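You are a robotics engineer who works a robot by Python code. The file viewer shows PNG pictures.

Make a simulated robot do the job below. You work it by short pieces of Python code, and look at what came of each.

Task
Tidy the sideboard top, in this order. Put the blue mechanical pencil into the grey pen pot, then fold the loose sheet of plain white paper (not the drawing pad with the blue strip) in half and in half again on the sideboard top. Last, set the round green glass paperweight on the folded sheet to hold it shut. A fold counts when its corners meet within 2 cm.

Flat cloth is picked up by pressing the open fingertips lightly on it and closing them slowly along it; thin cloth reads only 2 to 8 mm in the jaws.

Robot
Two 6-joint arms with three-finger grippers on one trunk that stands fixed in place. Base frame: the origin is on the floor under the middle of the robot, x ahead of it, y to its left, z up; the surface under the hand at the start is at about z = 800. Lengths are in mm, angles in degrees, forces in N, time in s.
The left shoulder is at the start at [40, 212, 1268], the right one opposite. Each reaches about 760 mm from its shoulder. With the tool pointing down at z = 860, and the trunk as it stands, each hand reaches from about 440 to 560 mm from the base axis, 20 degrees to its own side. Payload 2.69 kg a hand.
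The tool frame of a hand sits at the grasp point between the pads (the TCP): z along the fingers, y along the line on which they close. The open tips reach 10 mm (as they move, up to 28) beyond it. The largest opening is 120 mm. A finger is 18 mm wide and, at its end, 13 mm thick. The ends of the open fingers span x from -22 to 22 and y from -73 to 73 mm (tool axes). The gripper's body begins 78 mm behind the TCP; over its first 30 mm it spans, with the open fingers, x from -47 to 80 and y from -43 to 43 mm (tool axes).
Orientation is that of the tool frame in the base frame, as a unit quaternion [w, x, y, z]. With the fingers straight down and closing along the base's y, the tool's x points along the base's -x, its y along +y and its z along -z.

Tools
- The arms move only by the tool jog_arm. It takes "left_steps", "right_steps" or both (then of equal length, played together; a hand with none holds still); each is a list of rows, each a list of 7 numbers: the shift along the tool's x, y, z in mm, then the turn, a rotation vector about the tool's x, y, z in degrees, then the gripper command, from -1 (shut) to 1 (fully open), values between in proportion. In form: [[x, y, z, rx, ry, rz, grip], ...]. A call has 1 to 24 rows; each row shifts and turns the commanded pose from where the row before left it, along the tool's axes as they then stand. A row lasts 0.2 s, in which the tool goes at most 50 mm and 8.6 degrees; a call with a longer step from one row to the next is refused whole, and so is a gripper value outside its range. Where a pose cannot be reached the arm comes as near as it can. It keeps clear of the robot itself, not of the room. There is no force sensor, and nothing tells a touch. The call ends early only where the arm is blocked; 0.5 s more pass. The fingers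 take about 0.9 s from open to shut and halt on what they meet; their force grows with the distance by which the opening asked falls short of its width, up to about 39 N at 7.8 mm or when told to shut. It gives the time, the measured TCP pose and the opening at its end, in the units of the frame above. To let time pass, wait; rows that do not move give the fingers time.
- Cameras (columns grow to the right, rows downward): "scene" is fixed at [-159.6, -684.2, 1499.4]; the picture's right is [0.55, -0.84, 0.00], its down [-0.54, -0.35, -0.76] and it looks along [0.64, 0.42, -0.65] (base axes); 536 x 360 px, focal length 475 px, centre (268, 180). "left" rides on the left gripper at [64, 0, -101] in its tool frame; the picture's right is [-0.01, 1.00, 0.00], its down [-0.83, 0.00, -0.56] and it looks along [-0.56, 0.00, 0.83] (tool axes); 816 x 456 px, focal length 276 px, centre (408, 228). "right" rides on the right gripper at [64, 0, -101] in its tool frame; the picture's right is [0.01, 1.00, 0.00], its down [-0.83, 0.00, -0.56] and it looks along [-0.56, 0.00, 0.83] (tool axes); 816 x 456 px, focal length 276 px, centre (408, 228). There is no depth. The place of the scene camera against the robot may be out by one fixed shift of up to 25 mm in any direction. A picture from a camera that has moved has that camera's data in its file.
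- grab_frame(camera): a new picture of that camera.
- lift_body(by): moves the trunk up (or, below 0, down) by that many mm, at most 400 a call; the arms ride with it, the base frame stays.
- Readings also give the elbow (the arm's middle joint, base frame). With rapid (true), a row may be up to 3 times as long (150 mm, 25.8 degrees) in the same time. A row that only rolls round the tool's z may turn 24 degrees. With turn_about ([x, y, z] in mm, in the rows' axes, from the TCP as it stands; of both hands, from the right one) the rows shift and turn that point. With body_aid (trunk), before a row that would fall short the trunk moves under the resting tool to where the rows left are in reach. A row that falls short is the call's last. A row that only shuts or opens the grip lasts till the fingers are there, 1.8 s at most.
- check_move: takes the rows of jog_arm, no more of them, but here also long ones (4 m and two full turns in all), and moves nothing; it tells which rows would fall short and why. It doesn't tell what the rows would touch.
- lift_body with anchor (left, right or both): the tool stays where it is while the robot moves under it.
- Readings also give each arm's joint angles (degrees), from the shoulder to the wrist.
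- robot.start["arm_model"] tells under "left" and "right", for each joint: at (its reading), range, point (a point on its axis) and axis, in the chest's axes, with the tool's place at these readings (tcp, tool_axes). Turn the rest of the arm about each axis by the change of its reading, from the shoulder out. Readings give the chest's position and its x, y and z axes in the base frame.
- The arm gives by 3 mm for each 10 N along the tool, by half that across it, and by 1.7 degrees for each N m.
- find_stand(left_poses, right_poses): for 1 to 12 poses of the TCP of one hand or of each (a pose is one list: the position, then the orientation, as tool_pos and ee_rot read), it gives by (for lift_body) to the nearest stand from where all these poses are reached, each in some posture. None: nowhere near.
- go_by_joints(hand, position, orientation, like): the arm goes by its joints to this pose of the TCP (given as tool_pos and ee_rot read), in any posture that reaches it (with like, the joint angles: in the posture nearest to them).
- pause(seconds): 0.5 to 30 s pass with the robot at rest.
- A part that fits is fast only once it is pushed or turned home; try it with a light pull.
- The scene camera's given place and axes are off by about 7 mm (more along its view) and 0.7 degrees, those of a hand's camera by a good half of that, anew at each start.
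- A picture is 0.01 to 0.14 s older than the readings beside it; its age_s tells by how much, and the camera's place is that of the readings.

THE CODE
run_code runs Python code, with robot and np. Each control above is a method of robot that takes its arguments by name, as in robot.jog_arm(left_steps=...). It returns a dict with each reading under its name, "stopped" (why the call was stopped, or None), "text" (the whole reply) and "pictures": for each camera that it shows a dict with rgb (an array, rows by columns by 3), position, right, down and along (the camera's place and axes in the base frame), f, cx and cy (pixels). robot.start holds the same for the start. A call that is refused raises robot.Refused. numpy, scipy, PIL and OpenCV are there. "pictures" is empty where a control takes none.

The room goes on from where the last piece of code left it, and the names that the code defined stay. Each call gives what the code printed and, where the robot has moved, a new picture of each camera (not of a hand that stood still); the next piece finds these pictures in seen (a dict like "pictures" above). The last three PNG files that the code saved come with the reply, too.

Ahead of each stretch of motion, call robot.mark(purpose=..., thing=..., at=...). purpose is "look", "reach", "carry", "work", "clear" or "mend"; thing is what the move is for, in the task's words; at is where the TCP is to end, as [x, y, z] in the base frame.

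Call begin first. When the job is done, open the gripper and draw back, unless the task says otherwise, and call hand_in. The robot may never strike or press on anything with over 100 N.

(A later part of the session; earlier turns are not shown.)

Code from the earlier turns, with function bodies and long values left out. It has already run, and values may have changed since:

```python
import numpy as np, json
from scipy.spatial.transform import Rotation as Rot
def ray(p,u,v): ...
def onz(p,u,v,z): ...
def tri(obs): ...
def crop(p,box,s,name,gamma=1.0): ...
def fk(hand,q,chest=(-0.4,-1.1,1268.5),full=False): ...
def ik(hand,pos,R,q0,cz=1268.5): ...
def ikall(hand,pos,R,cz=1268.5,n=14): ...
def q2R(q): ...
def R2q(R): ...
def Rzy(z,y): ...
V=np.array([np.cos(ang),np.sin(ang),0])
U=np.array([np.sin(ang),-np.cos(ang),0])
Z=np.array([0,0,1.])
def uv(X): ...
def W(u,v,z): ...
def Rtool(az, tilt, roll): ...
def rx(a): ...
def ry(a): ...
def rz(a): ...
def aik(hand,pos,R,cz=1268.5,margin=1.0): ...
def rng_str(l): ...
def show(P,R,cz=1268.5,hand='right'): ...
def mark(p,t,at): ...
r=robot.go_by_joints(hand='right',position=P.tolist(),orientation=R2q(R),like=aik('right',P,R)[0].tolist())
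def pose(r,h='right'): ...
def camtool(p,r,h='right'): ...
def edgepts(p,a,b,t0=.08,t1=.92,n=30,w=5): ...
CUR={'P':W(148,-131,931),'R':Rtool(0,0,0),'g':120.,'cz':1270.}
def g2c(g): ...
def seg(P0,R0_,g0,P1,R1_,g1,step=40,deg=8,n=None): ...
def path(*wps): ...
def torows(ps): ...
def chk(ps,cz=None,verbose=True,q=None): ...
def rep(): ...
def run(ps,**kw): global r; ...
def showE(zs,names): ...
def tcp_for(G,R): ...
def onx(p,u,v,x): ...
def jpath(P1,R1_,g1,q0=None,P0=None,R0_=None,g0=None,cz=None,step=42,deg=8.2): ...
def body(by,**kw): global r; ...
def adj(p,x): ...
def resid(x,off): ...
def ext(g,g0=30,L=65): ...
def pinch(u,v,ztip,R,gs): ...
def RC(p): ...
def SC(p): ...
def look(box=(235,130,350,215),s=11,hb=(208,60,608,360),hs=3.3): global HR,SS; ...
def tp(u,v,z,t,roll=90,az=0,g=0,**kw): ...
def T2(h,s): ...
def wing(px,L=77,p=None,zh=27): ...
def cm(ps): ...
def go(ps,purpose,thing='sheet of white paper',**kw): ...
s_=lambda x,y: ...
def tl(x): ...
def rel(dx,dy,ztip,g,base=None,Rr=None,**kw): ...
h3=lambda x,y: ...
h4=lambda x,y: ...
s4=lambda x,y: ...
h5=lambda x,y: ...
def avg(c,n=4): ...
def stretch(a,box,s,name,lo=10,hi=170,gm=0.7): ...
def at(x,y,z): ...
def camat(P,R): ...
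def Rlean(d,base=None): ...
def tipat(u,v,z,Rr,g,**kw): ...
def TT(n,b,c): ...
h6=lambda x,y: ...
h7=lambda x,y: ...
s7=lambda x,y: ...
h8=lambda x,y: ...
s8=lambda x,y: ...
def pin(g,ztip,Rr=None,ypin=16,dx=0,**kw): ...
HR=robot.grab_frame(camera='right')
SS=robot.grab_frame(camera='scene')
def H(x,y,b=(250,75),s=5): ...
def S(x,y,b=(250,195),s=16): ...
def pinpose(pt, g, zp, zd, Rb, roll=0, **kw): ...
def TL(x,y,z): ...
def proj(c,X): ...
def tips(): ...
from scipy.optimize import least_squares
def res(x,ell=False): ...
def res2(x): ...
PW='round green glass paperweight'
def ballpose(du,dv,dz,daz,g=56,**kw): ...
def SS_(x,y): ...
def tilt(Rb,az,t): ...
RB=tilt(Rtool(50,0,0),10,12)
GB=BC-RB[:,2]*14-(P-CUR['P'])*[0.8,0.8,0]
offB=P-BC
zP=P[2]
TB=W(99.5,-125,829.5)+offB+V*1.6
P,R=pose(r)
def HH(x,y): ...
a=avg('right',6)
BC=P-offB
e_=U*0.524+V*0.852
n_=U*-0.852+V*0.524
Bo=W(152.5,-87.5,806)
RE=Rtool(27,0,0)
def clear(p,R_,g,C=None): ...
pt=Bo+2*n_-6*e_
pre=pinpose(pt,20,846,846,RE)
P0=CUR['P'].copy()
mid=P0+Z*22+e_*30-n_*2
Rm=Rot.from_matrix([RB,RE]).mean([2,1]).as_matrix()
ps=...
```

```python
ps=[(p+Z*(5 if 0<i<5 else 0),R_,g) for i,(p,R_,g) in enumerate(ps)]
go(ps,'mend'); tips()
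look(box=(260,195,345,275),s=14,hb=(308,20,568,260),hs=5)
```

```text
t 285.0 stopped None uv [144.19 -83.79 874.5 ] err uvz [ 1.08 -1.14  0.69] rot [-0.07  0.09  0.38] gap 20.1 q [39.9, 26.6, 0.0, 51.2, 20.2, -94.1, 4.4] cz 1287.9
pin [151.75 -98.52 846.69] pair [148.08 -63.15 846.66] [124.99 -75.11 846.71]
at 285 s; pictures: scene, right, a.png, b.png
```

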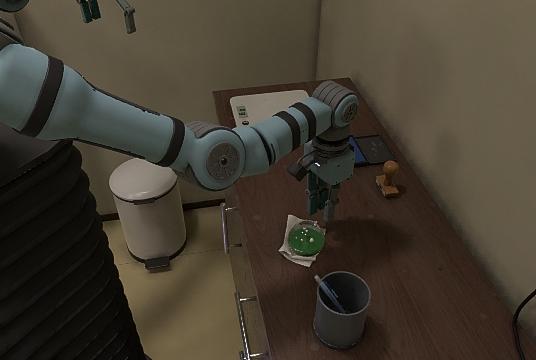

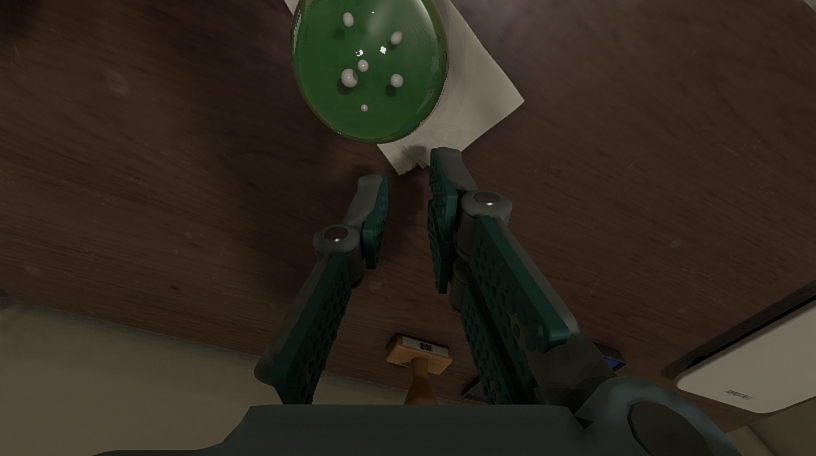

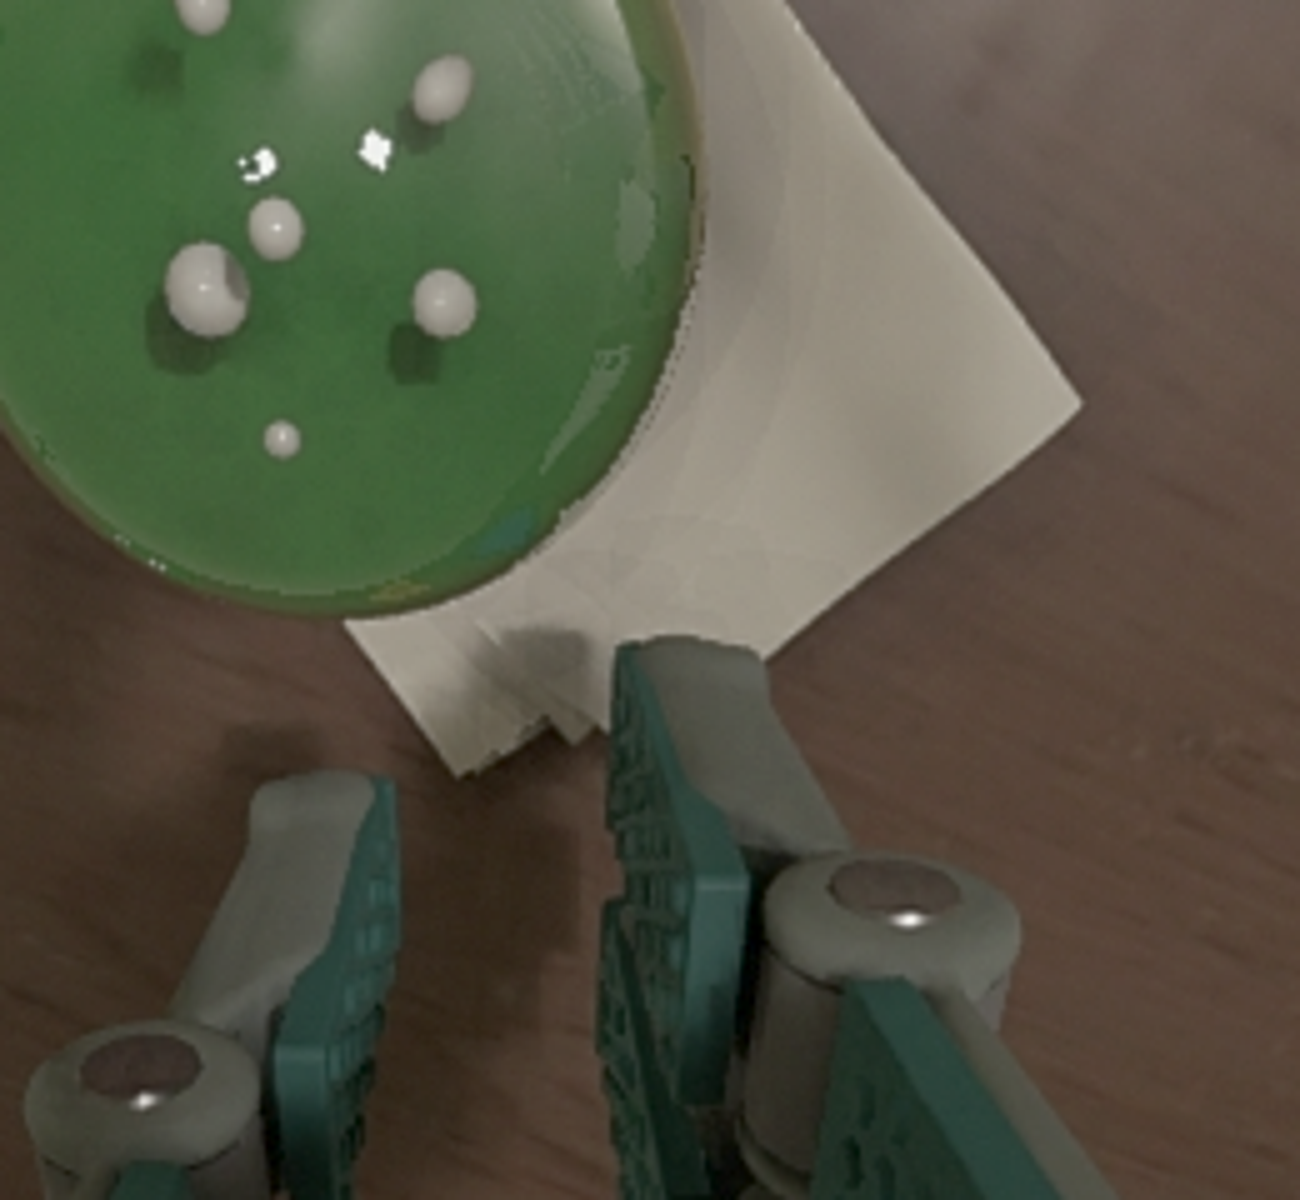

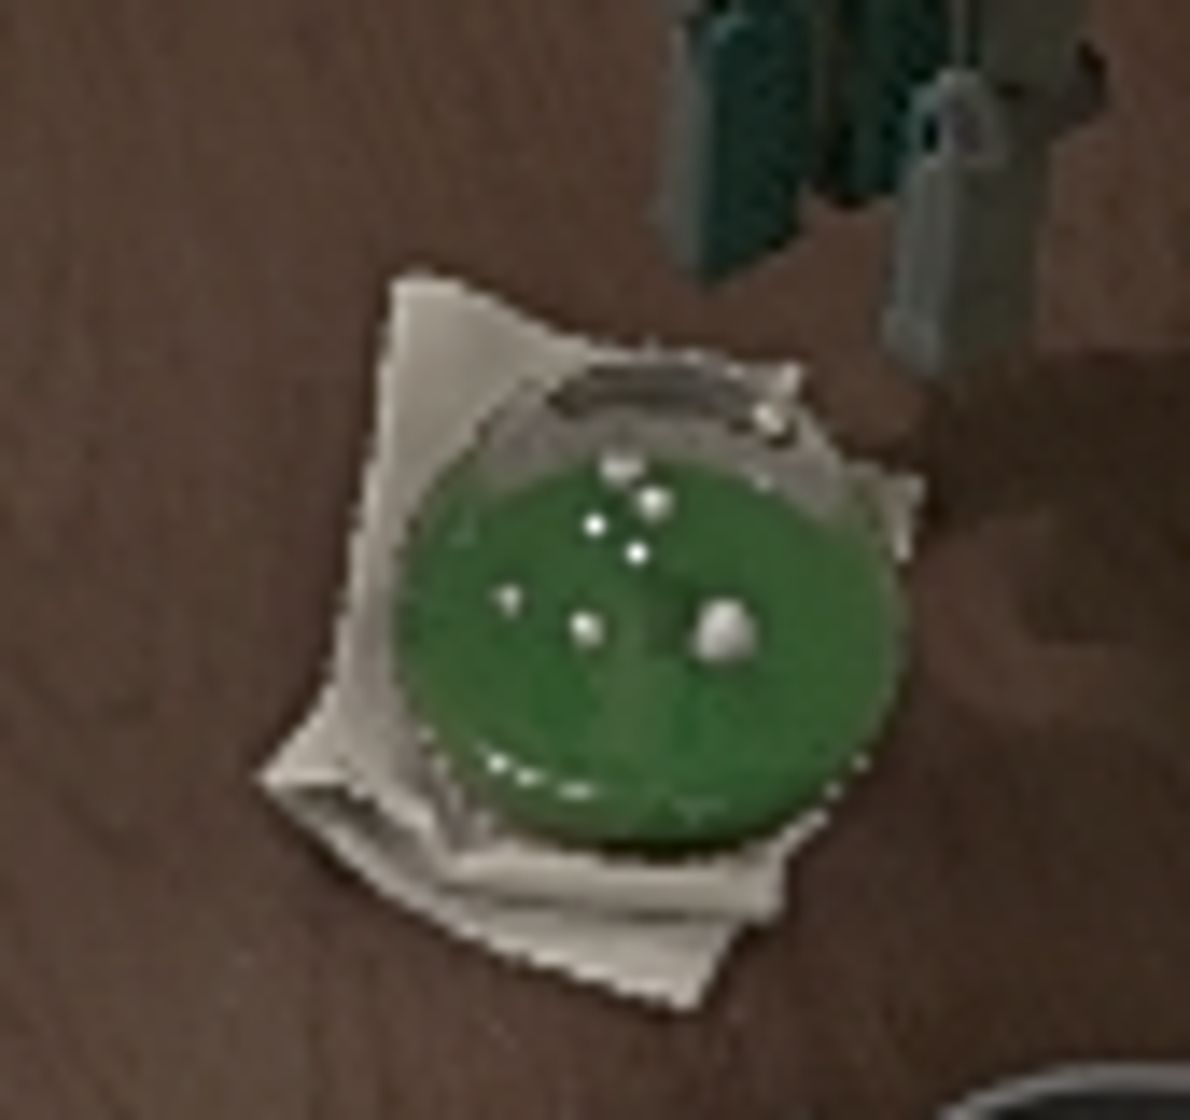

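```python
P,R=pose(r)
def HH(x,y): return H(x,y,(308,20),5)
TT('L2',HH(458,778),SS_(925,482))
TT('Fo',HH(1083,404),SS_(395,275))
for z in (803,808,813): print(z,[np.round(R.T@(onz(RC(HR),*HH(*p),z)-P),1)[:2] for p in ((458,778),(345,622),(575,745),(480,620),(765,660))])
for z in (810,815,820,825): print(z,'L4',R.T@(onz(SC(SS),*SS_(803,365),z)-P),uv(onz(SC(SS),*SS_(803,365),z)), 'L2',uv(onz(SC(SS),*SS_(925,482),z-8)))
Hq4=[(0,430),(100,535),(210,600),(330,618),(450,598),(570,520),(660,400),(705,230),(695,90)]
rs=[ray(RC(HR),*HH(x,y)) for x,y in Hq4]
f=least_squares(lambda x:res([*x,830.5,34.8]),BC[:2]); print(uv(np.r_[f.x,830.5]),np.round(f.fun,1),R.T@(np.r_[f.x,830.5]-P))
```

```text
L2 [150.13 -87.53 812.26] [0.4, 0.4] [-3.68 -6.03 62.23]
Fo [ 80.36 -54.15 831.37] [0.9, 0.9] [42.96 55.69 43.19]
803 [array([-7.2, -6.2]), array([ 13.5, -19.7]), array([-2.7,  9.2]), array([13.7, -3. ]), array([ 8.5, 32.8])]
808 [array([-5.1, -6. ]), array([ 15. , -19.2]), array([-0.7,  8.9]), array([15.2, -3. ]), array([10.1, 31.8])]
813 [array([-2.9, -5.9]), array([ 16.5, -18.6]), array([1.3, 8.6]), array([16.7, -2.9]), array([11.8, 30.8])]
810 L4 [-7.04 23.48 64.48] [139.53 -59.78 810.  ] L2 [153.82 -77.95 802.  ]
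815 L4 [-3.5  19.94 59.49] [138.03 -64.55 815.  ] L2 [152.23 -82.54 807.  ]
820 L4 [ 0.04 16.4  54.49] [136.52 -69.31 820.  ] L2 [150.64 -87.12 812.  ]
825 L4 [ 3.59 12.86 49.5 ] [135.01 -74.08 825.  ] L2 [149.04 -91.7  817.  ]
[  99.99 -125.82  830.5 ] [-0.6 -0.3  0.2  0.   0.2 -0.   0.1 -0.1 -0.7] [ 58.49 -16.98  44.12]
at 285 s; pictures: none, as the robot has not moved
```

```python
pt=P+R@[3.0,-8.8,0]-(P-CUR['P'])*0.8
ps=path(pinpose(pt,21,812,813,RE,n=2),pinpose(pt,21,802,803.2,RE,n=2),pinpose(pt,21,797.7,798.8,RE,n=1))
BC=np.r_[f.x,830.5]
print([round(clear(*p),1) for p in ps], clear(*pinpose(pt,10,801,802,RE)[:3]))
go(ps,'work'); tips()
look(box=(260,195,345,275),s=14,hb=(308,60,568,280),hs=5.5)
```

```text
[np.float64(10.7), np.float64(9.9), np.float64(9.8), np.float64(9.6), np.float64(9.6)] 2.9751593423979443
t 286.4 stopped None uv [139.79 -85.08 829.8 ] err uvz [-0.56 -1.56  3.72] rot [-0.08 -0.07  0.13] gap 20.1 q [41.2, 25.2, 0.0, 38.0, 20.6, -82.4, 0.8] cz 1287.8
pin [146.96 -99.04 801.5 ] pair [143.44 -63.67 802.51] [120.3  -75.53 802.5 ]
at 286 s; pictures: scene, right, a.png, b.png
```

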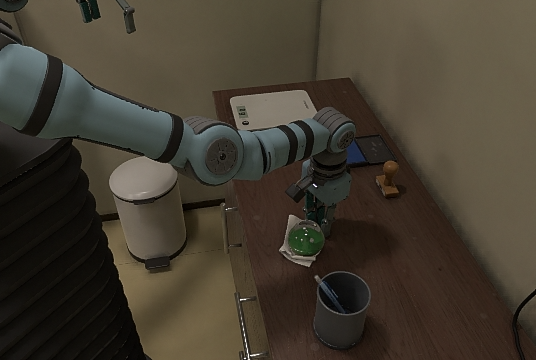

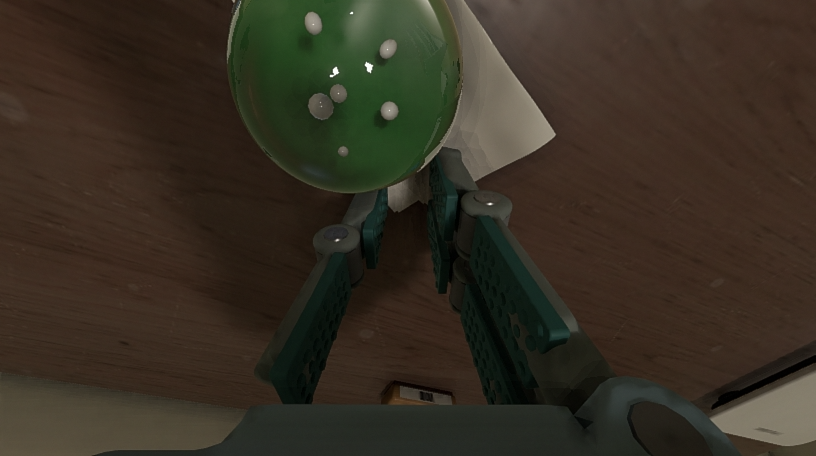

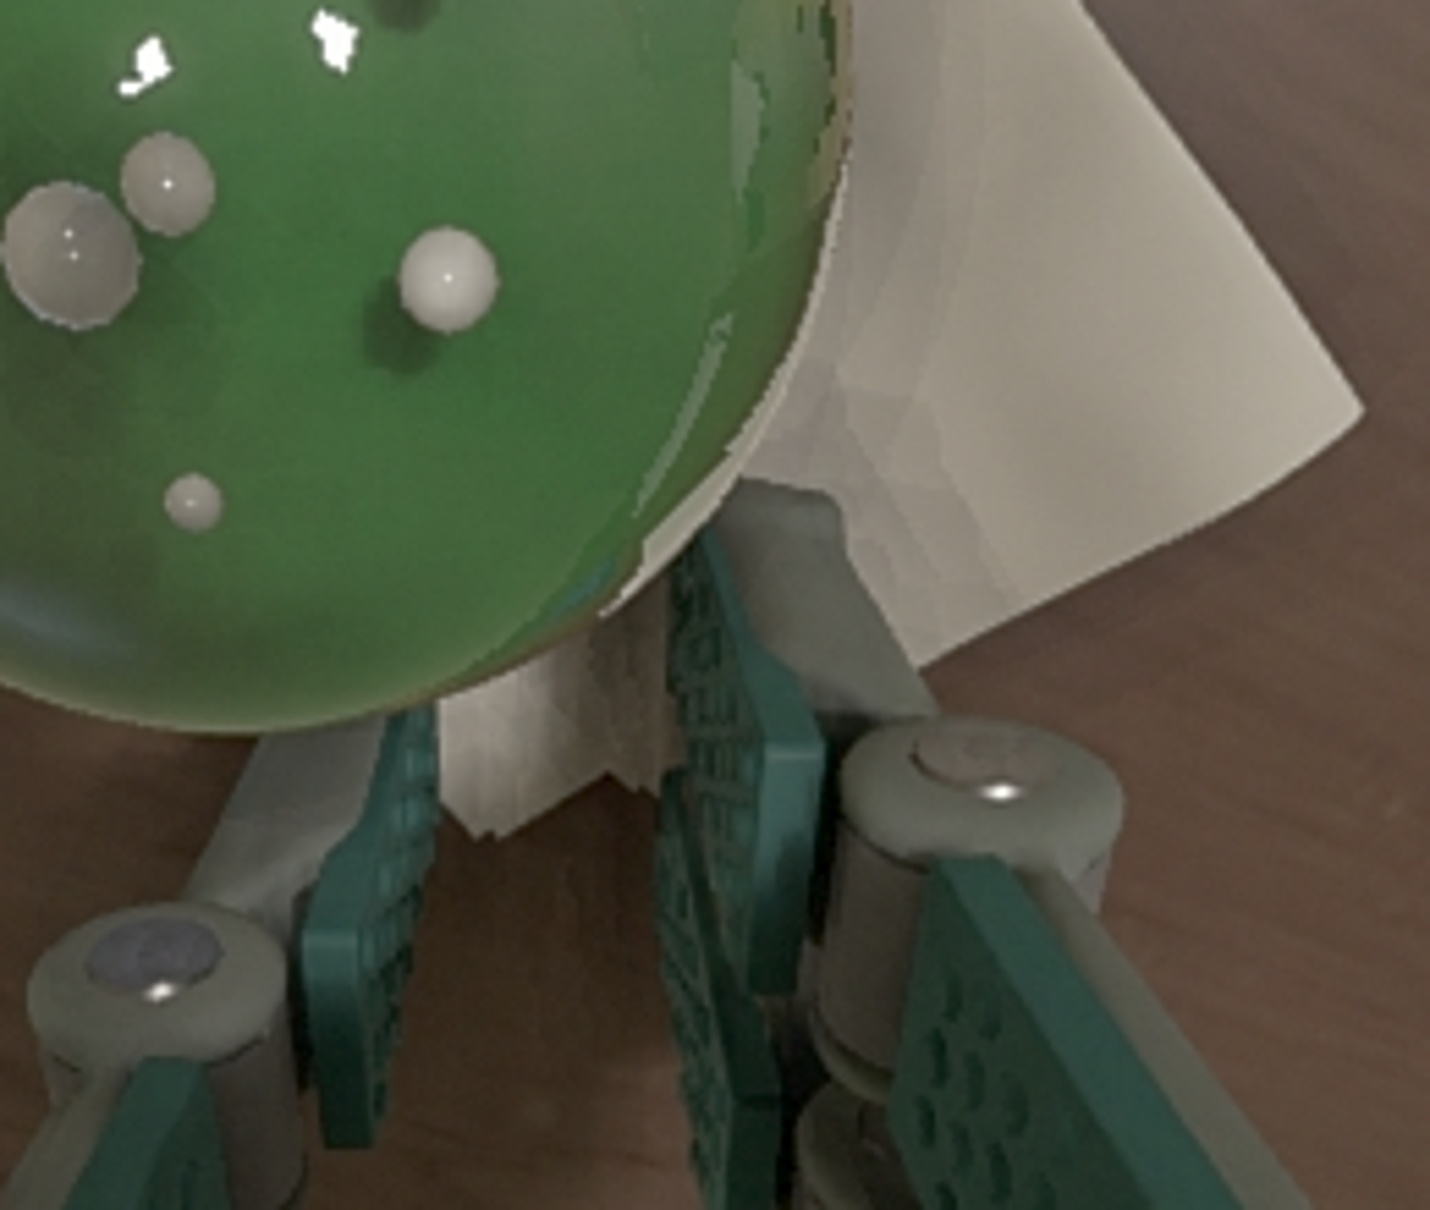

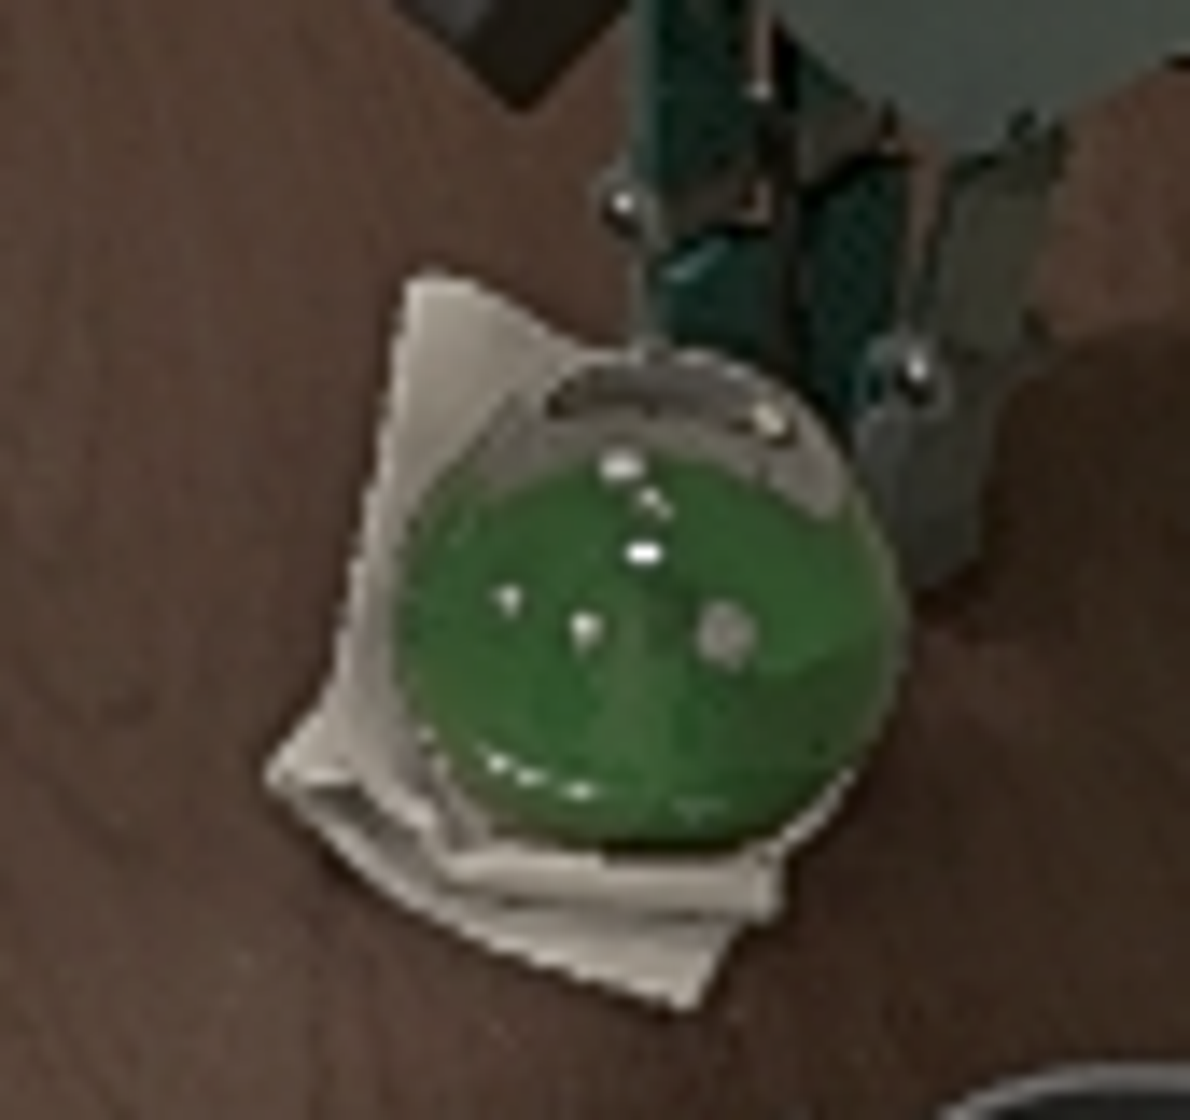

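```python
ps=[pinpose(pt,g,797.7,798.6,RE)[:3] for g in (17.7,14.4,11.1)]
go(ps,'work'); tips()
look(box=(260,195,345,275),s=14,hb=(308,60,568,280),hs=5.5)
```

```text
t 287.3 stopped None uv [141.47 -87.26 828.9 ] err uvz [-1.19  0.78  3.46] rot [-0.24 -0.13  0.02] gap 10.1 q [42.0, 25.5, 0.0, 36.0, 20.7, -81.5, 0.0] cz 1287.7
pin [146.31 -96.75 801.3 ] pair [147.4  -70.28 802.06] [124.24 -82.09 802.06]
at 287 s; pictures: scene, right, a.png, b.png
```

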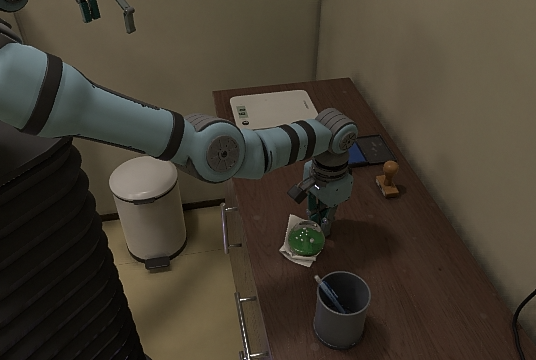

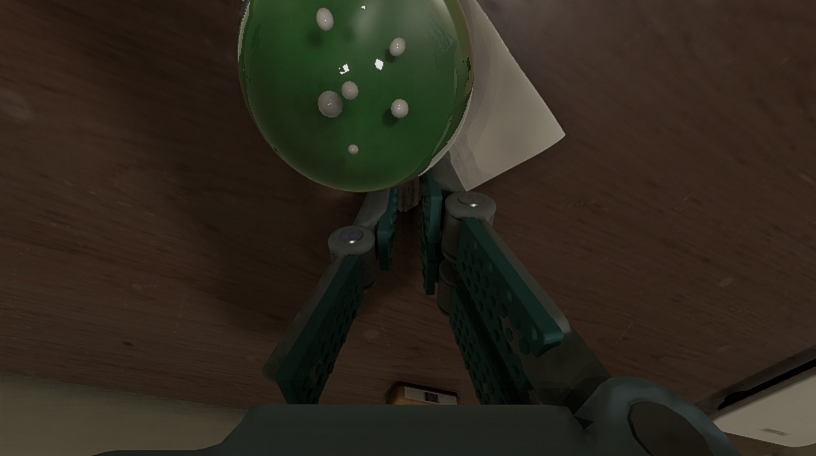

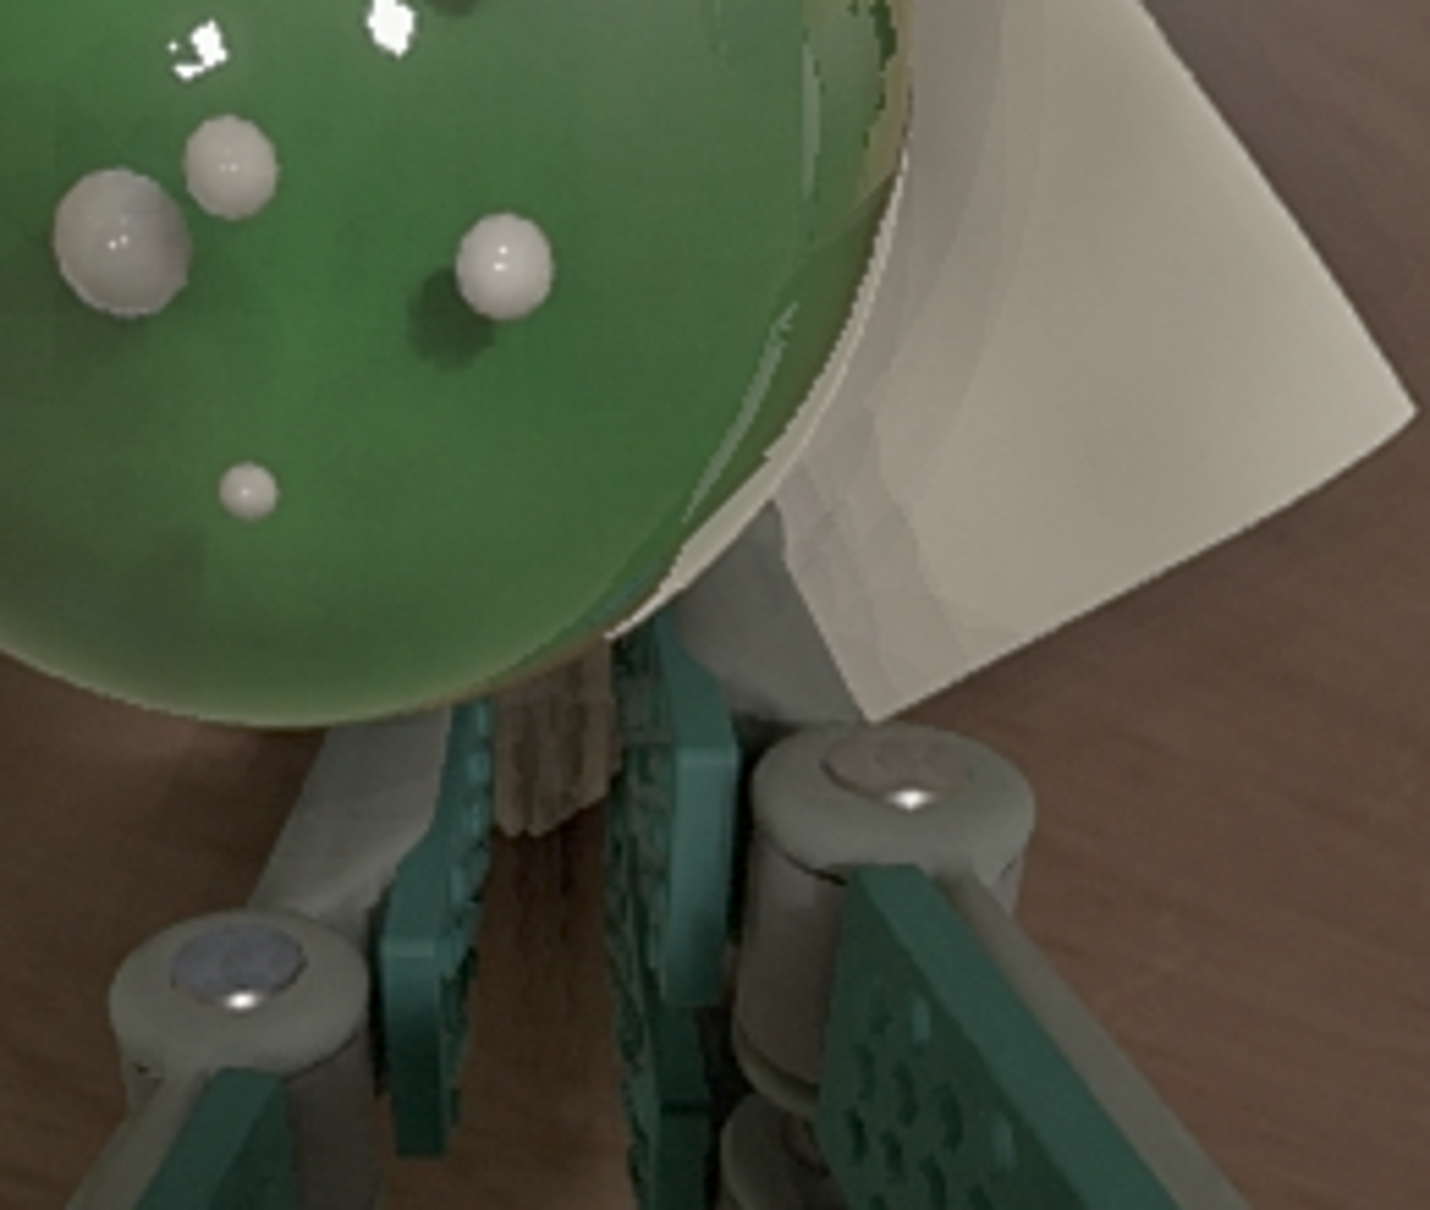

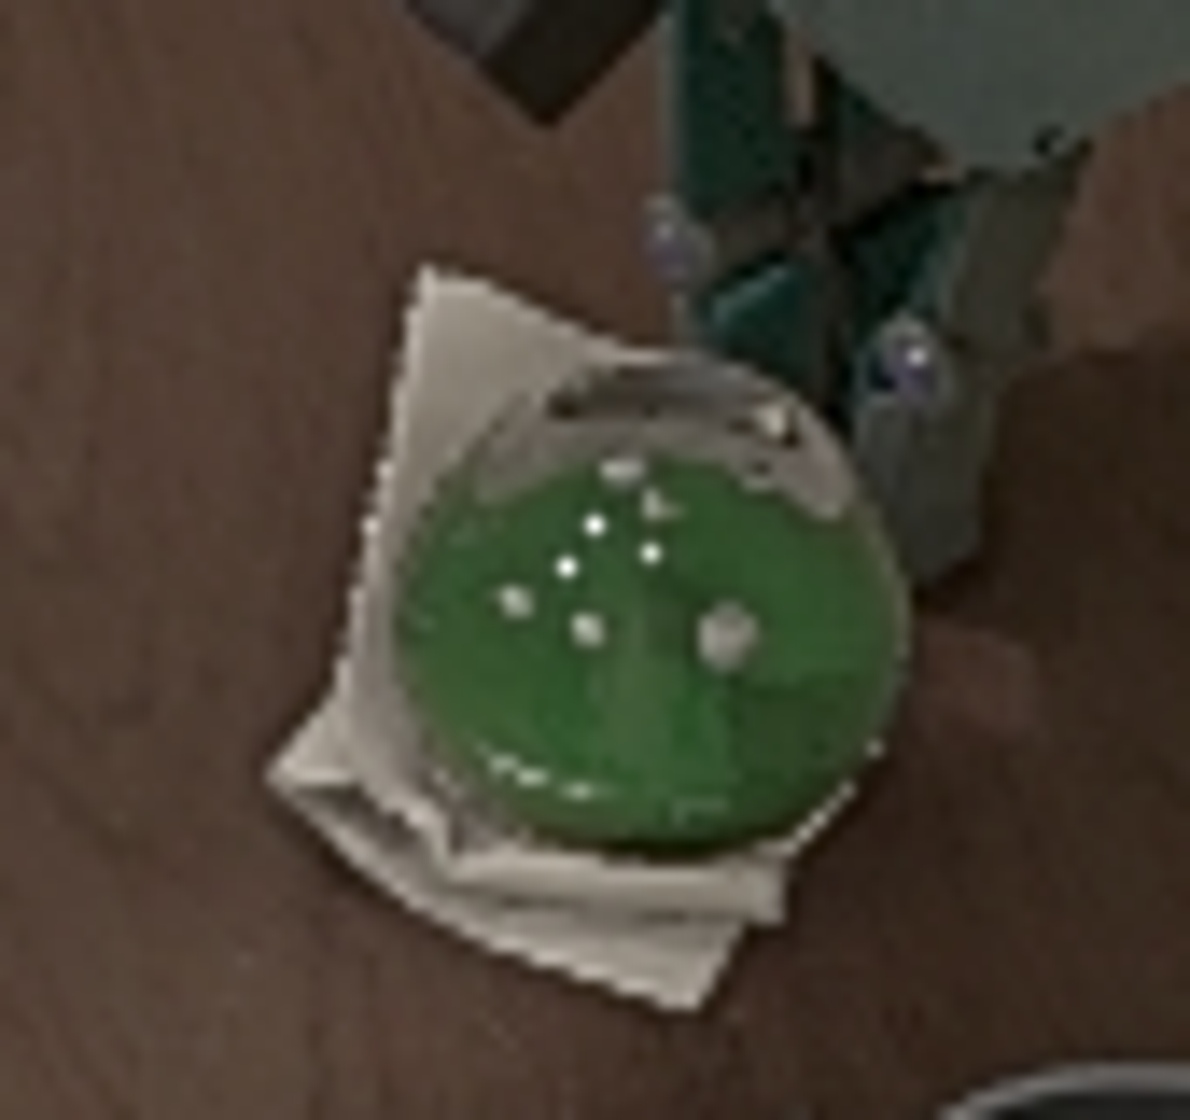

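```python
pt3=pt-RE[:,1]*1.0
ps=[pinpose(pt3,11.1,804.5,806,RE)[:3],pinpose(pt3,22,805,806.5,RE)[:3],pinpose(pt3,22,800.5,800.5,RE)[:3],pinpose(pt3,22,795.6,795.5,RE)[:3]]
go(ps,'work'); tips()
ps=[pinpose(pt3,g,795.6,795.5,RE)[:3] for g in (18.7,15.4)]
look(box=(260,195,345,275),s=14,hb=(308,60,568,280),hs=5.5); crop(HR,(308,60,568,280),4,'c.png',0.7)
go(ps,'work'); tips()
look(box=(260,195,345,275),s=14,hb=(308,60,568,280),hs=4)
```

```text
t 288.4 stopped None uv [139.66 -83.89 829.4 ] err uvz [-0.47 -0.79  5.97] rot [0.24 0.14 0.02] gap 21.8 q [42.7, 24.2, 0.0, 35.7, 18.0, -81.6, 1.1] cz 1287.2
pin [147.53 -99.34 801.5 ] pair [143.3  -62.44 801.56] [120.14 -74.25 801.57]
t 288.9 stopped None uv [140.   -83.51 829.  ] err uvz [-1.63  2.5   5.86] rot [0.04 0.27 0.13] gap 14.8 q [42.7, 24.2, 0.0, 35.6, 17.8, -81.6, 1.2] cz 1289.3
pin [146.25 -95.95 801.46] pair [145.14 -65.28 801.38] [122.   -77.14 801.49]
at 289 s; pictures: scene, right, c.png, a.png, b.png
```

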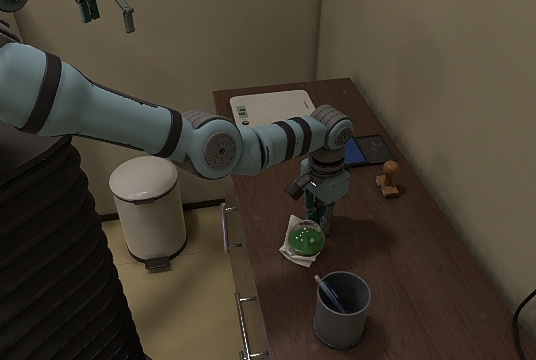

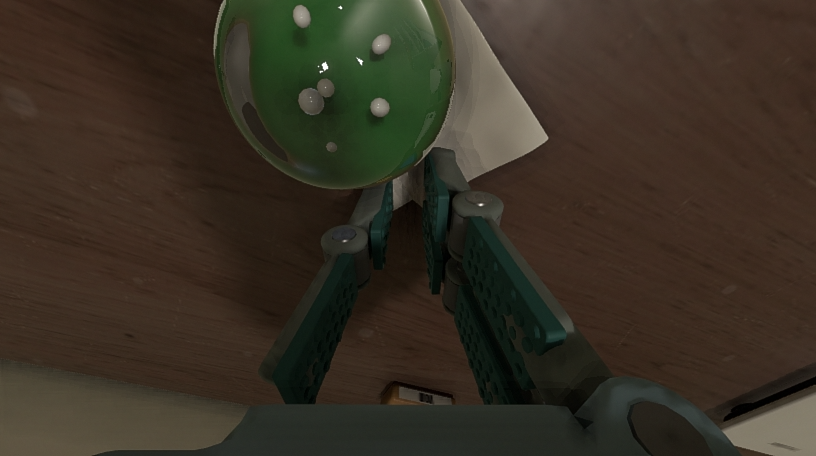

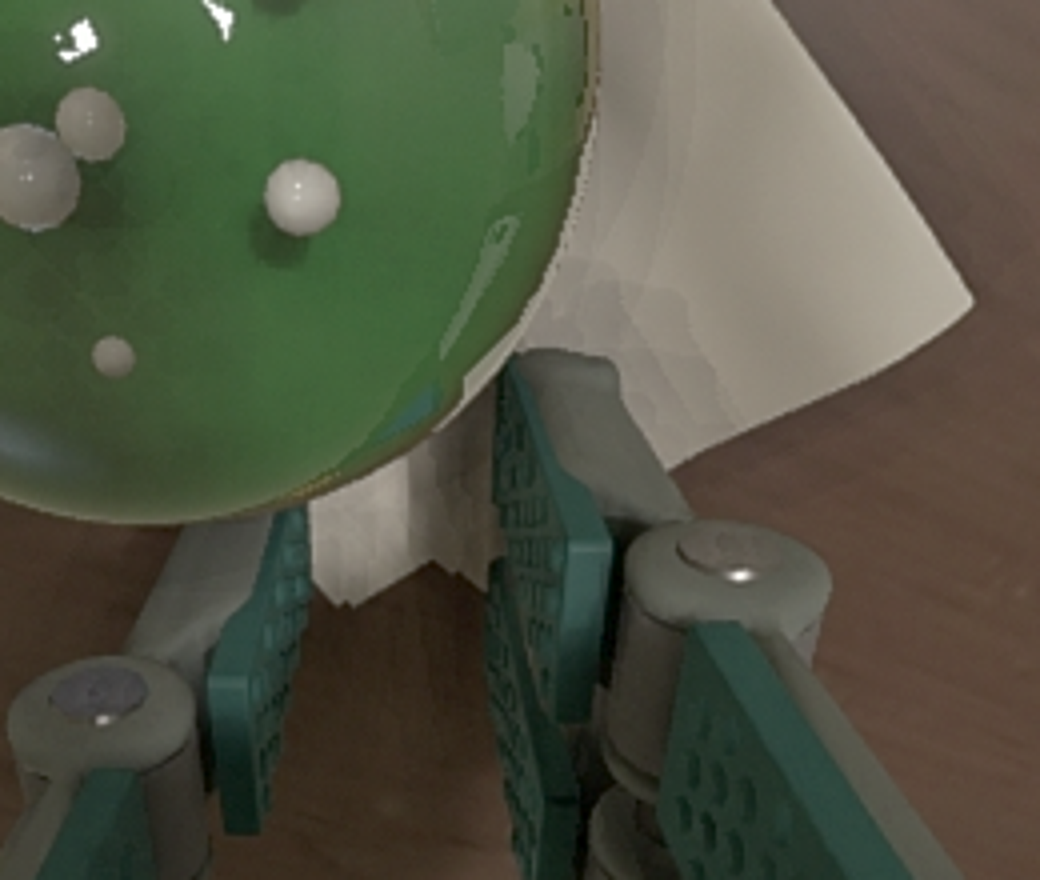

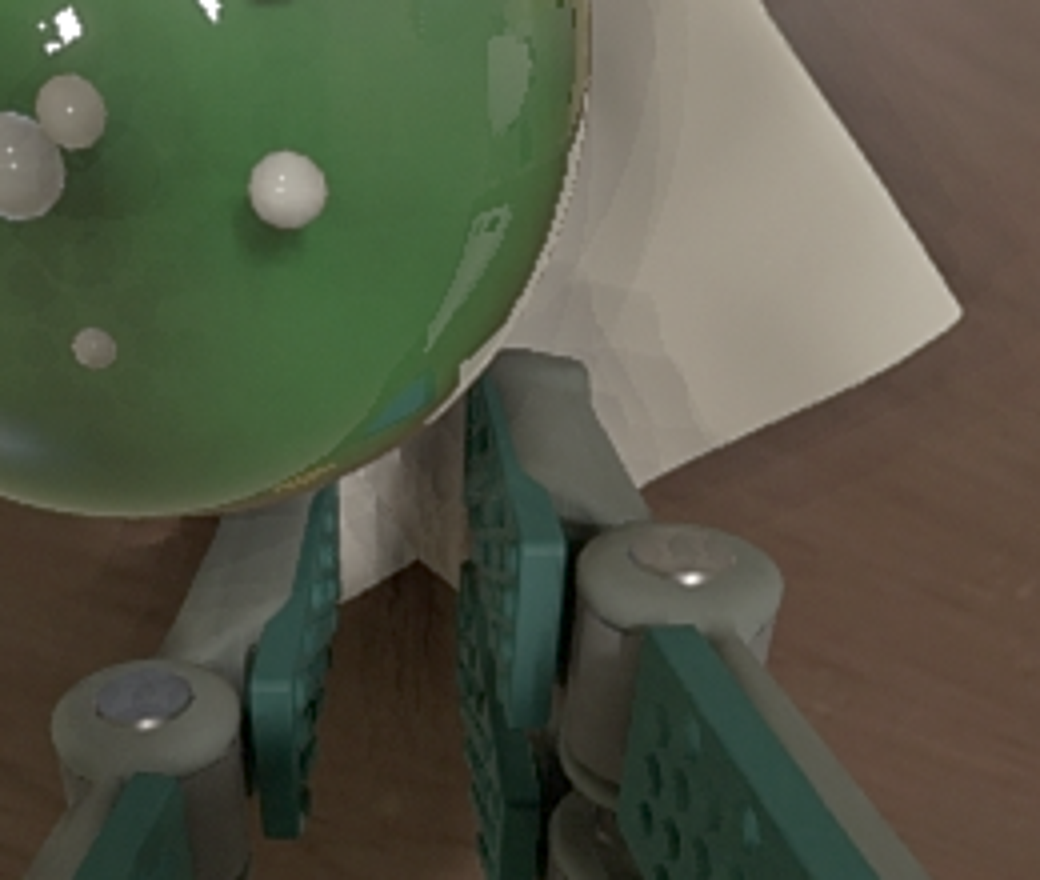

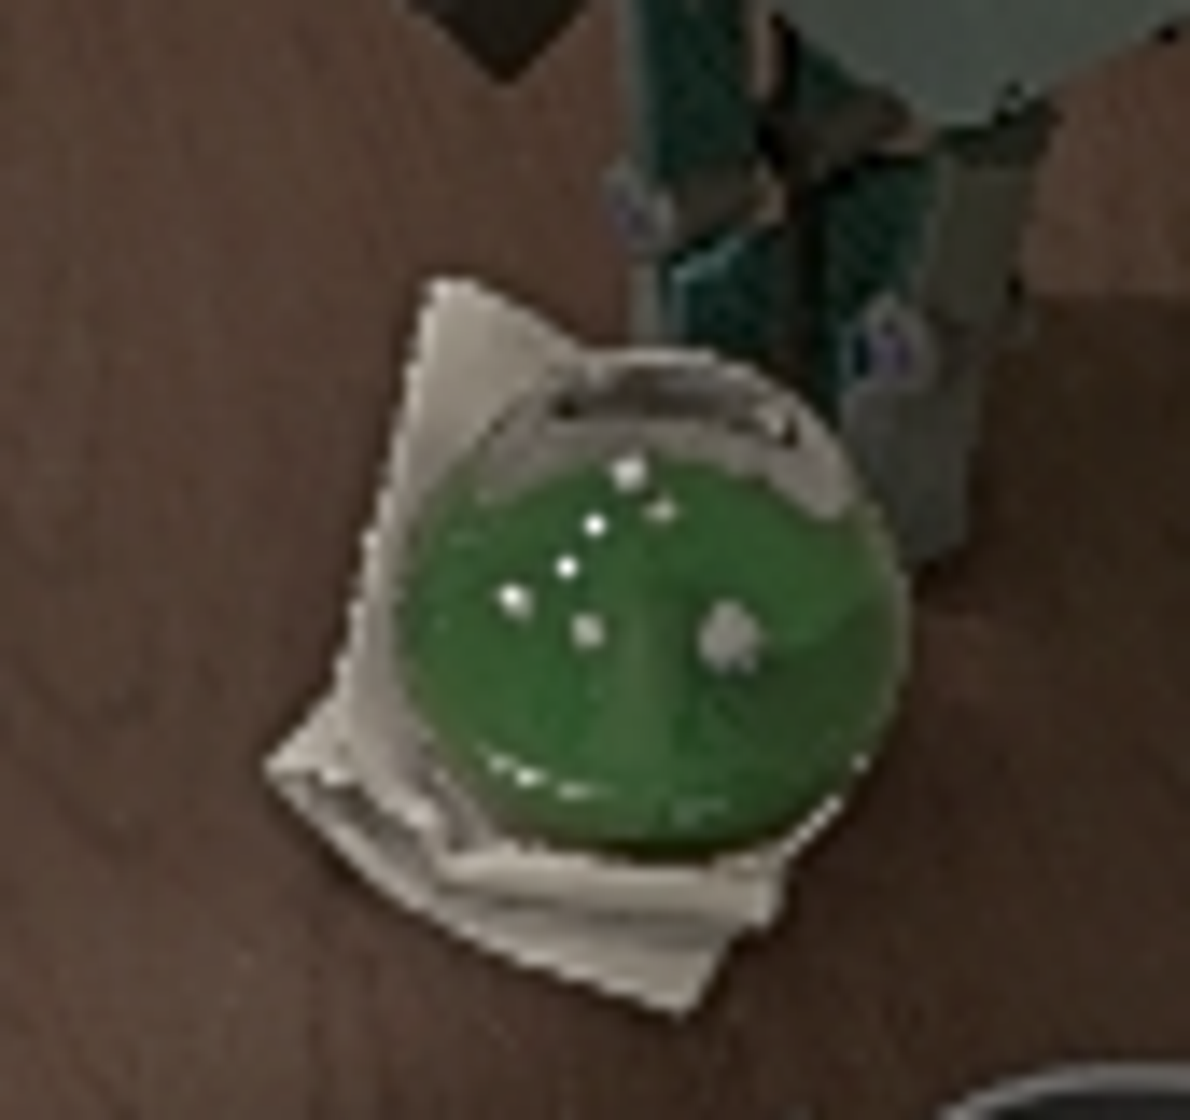

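```python
ye=RE[:,1]
pt4=pt3+ye*2.5     # where the pair actually stands, to take the side load off
ps=[pinpose(pt4,15.4,800.3,798.3,RE,-1.5)[:3],pinpose(pt4-ye*5,20.4,800.5,798.3,RE,-1.5)[:3],pinpose(pt4-ye*9.5,24.9,800.5,798.3,RE,-1.5)[:3],pinpose(pt4-ye*9.5,24.9,795.9,796.6,RE,-1.5)[:3]]
go(ps,'work'); tips()
look(box=(260,195,345,275),s=14,hb=(308,60,568,280),hs=5.5)
```

```text
t 290.2 stopped None uv [141.44 -89.53 829.8 ] err uvz [-0.83 -0.62  5.61] rot [ 0.31  0.03 -0.07] gap 25.0 q [39.1, 25.8, 0.0, 41.4, 21.1, -82.2, 1.8] cz 1288.7
pin [ 150.45 -105.52  801.42] pair [144.84 -65.77 802.68] [121.66 -77.53 801.95]
at 290 s; pictures: scene, right, a.png, b.png
```

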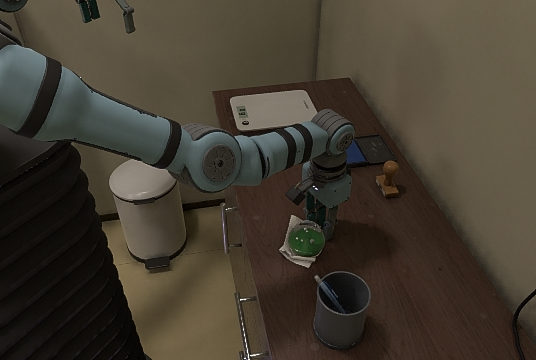

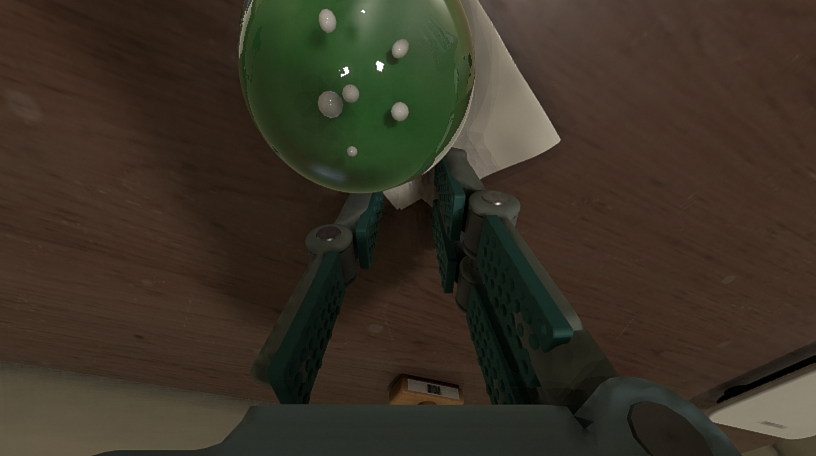

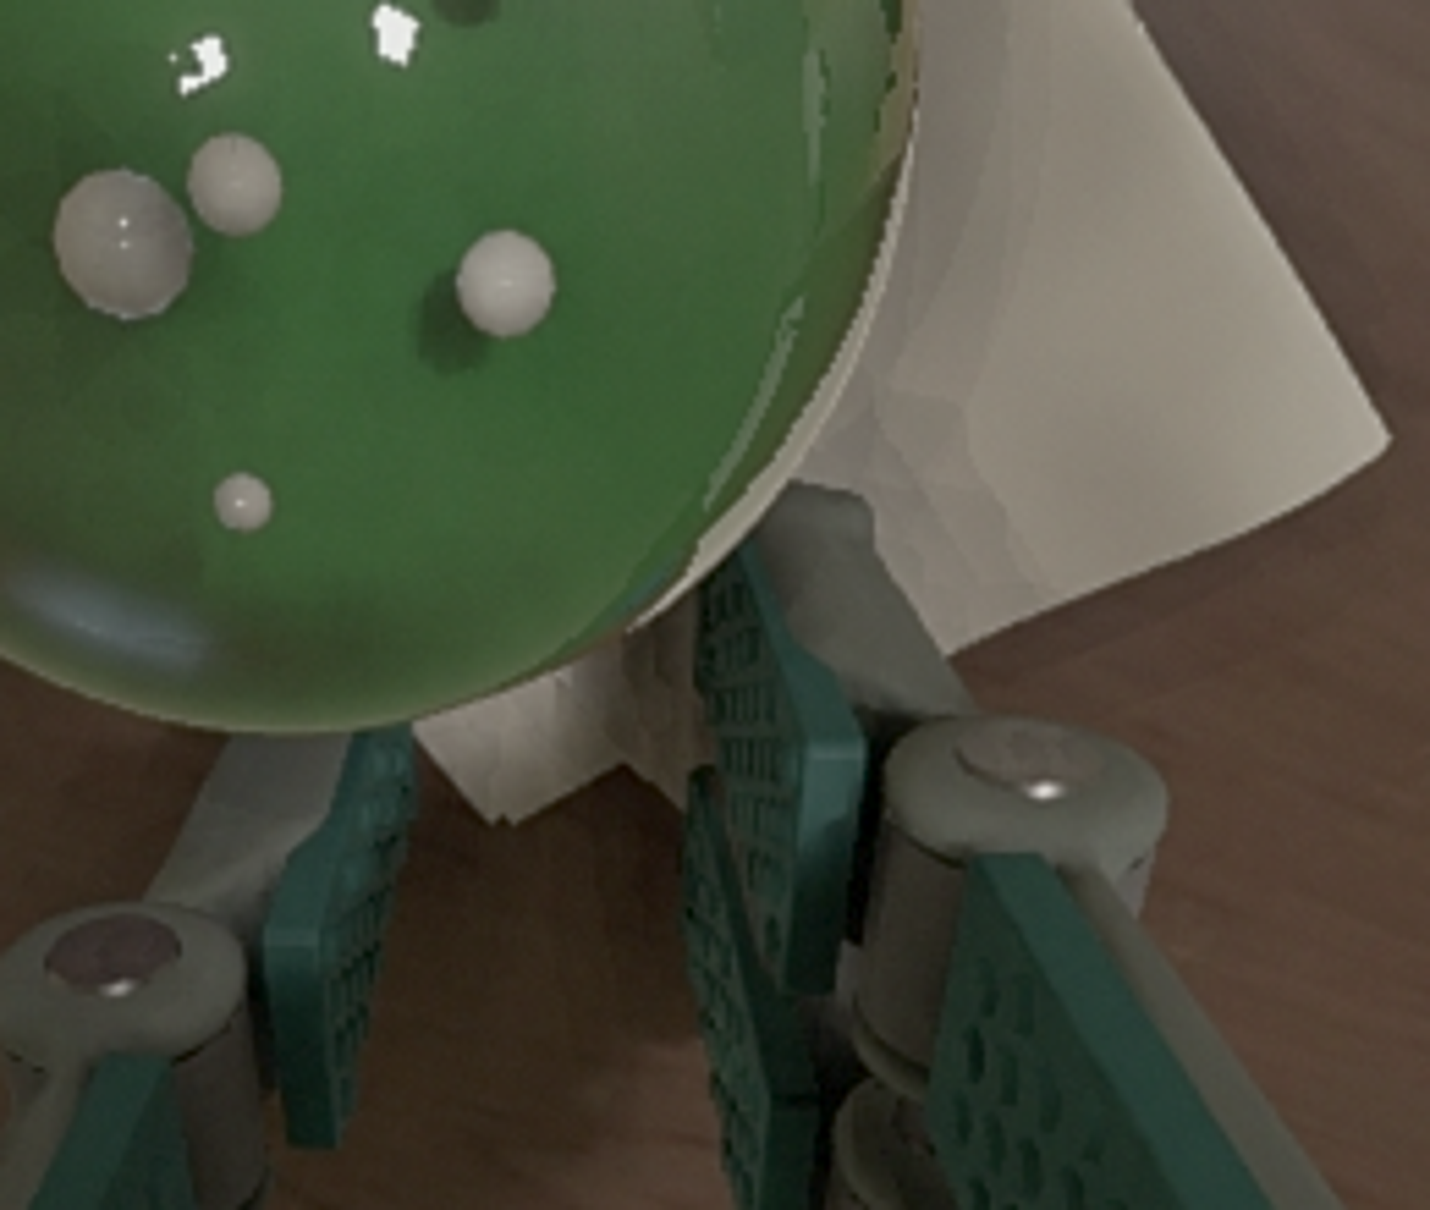

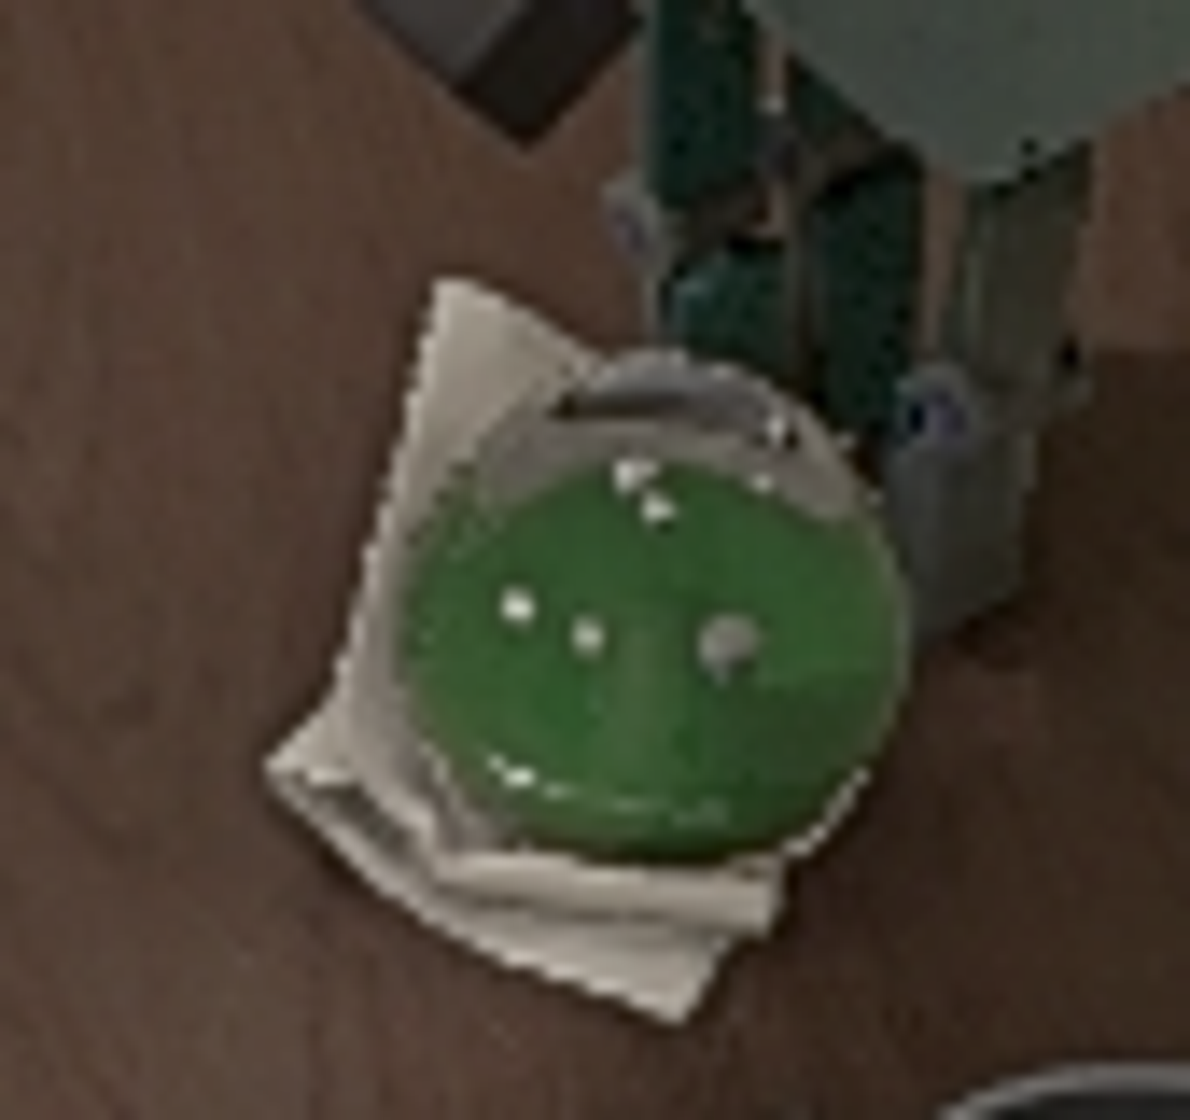

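```python
pt5=pt4-ye*9.5
ps=[pinpose(pt5-ye*d,g,795.9,796.5,RE,-1.5)[:3] for g,d in ((21.4,0.7),(17.9,1.2))]
go(ps,'work'); tips()
look(box=(260,195,345,275),s=14,hb=(308,60,568,280),hs=5.5)
```

```text
t 290.9 stopped None uv [143.87 -92.66 829.8 ] err uvz [-0.55  0.45  5.9 ] rot [0.19 0.09 0.04] gap 15.2 q [39.1, 26.1, 0.0, 41.0, 21.5, -82.1, 1.3] cz 1287.3
pin [ 150.64 -104.32  801.91] pair [149.4  -73.3  802.91] [126.24 -85.11 802.23]
at 291 s; pictures: scene, right, a.png, b.png
```

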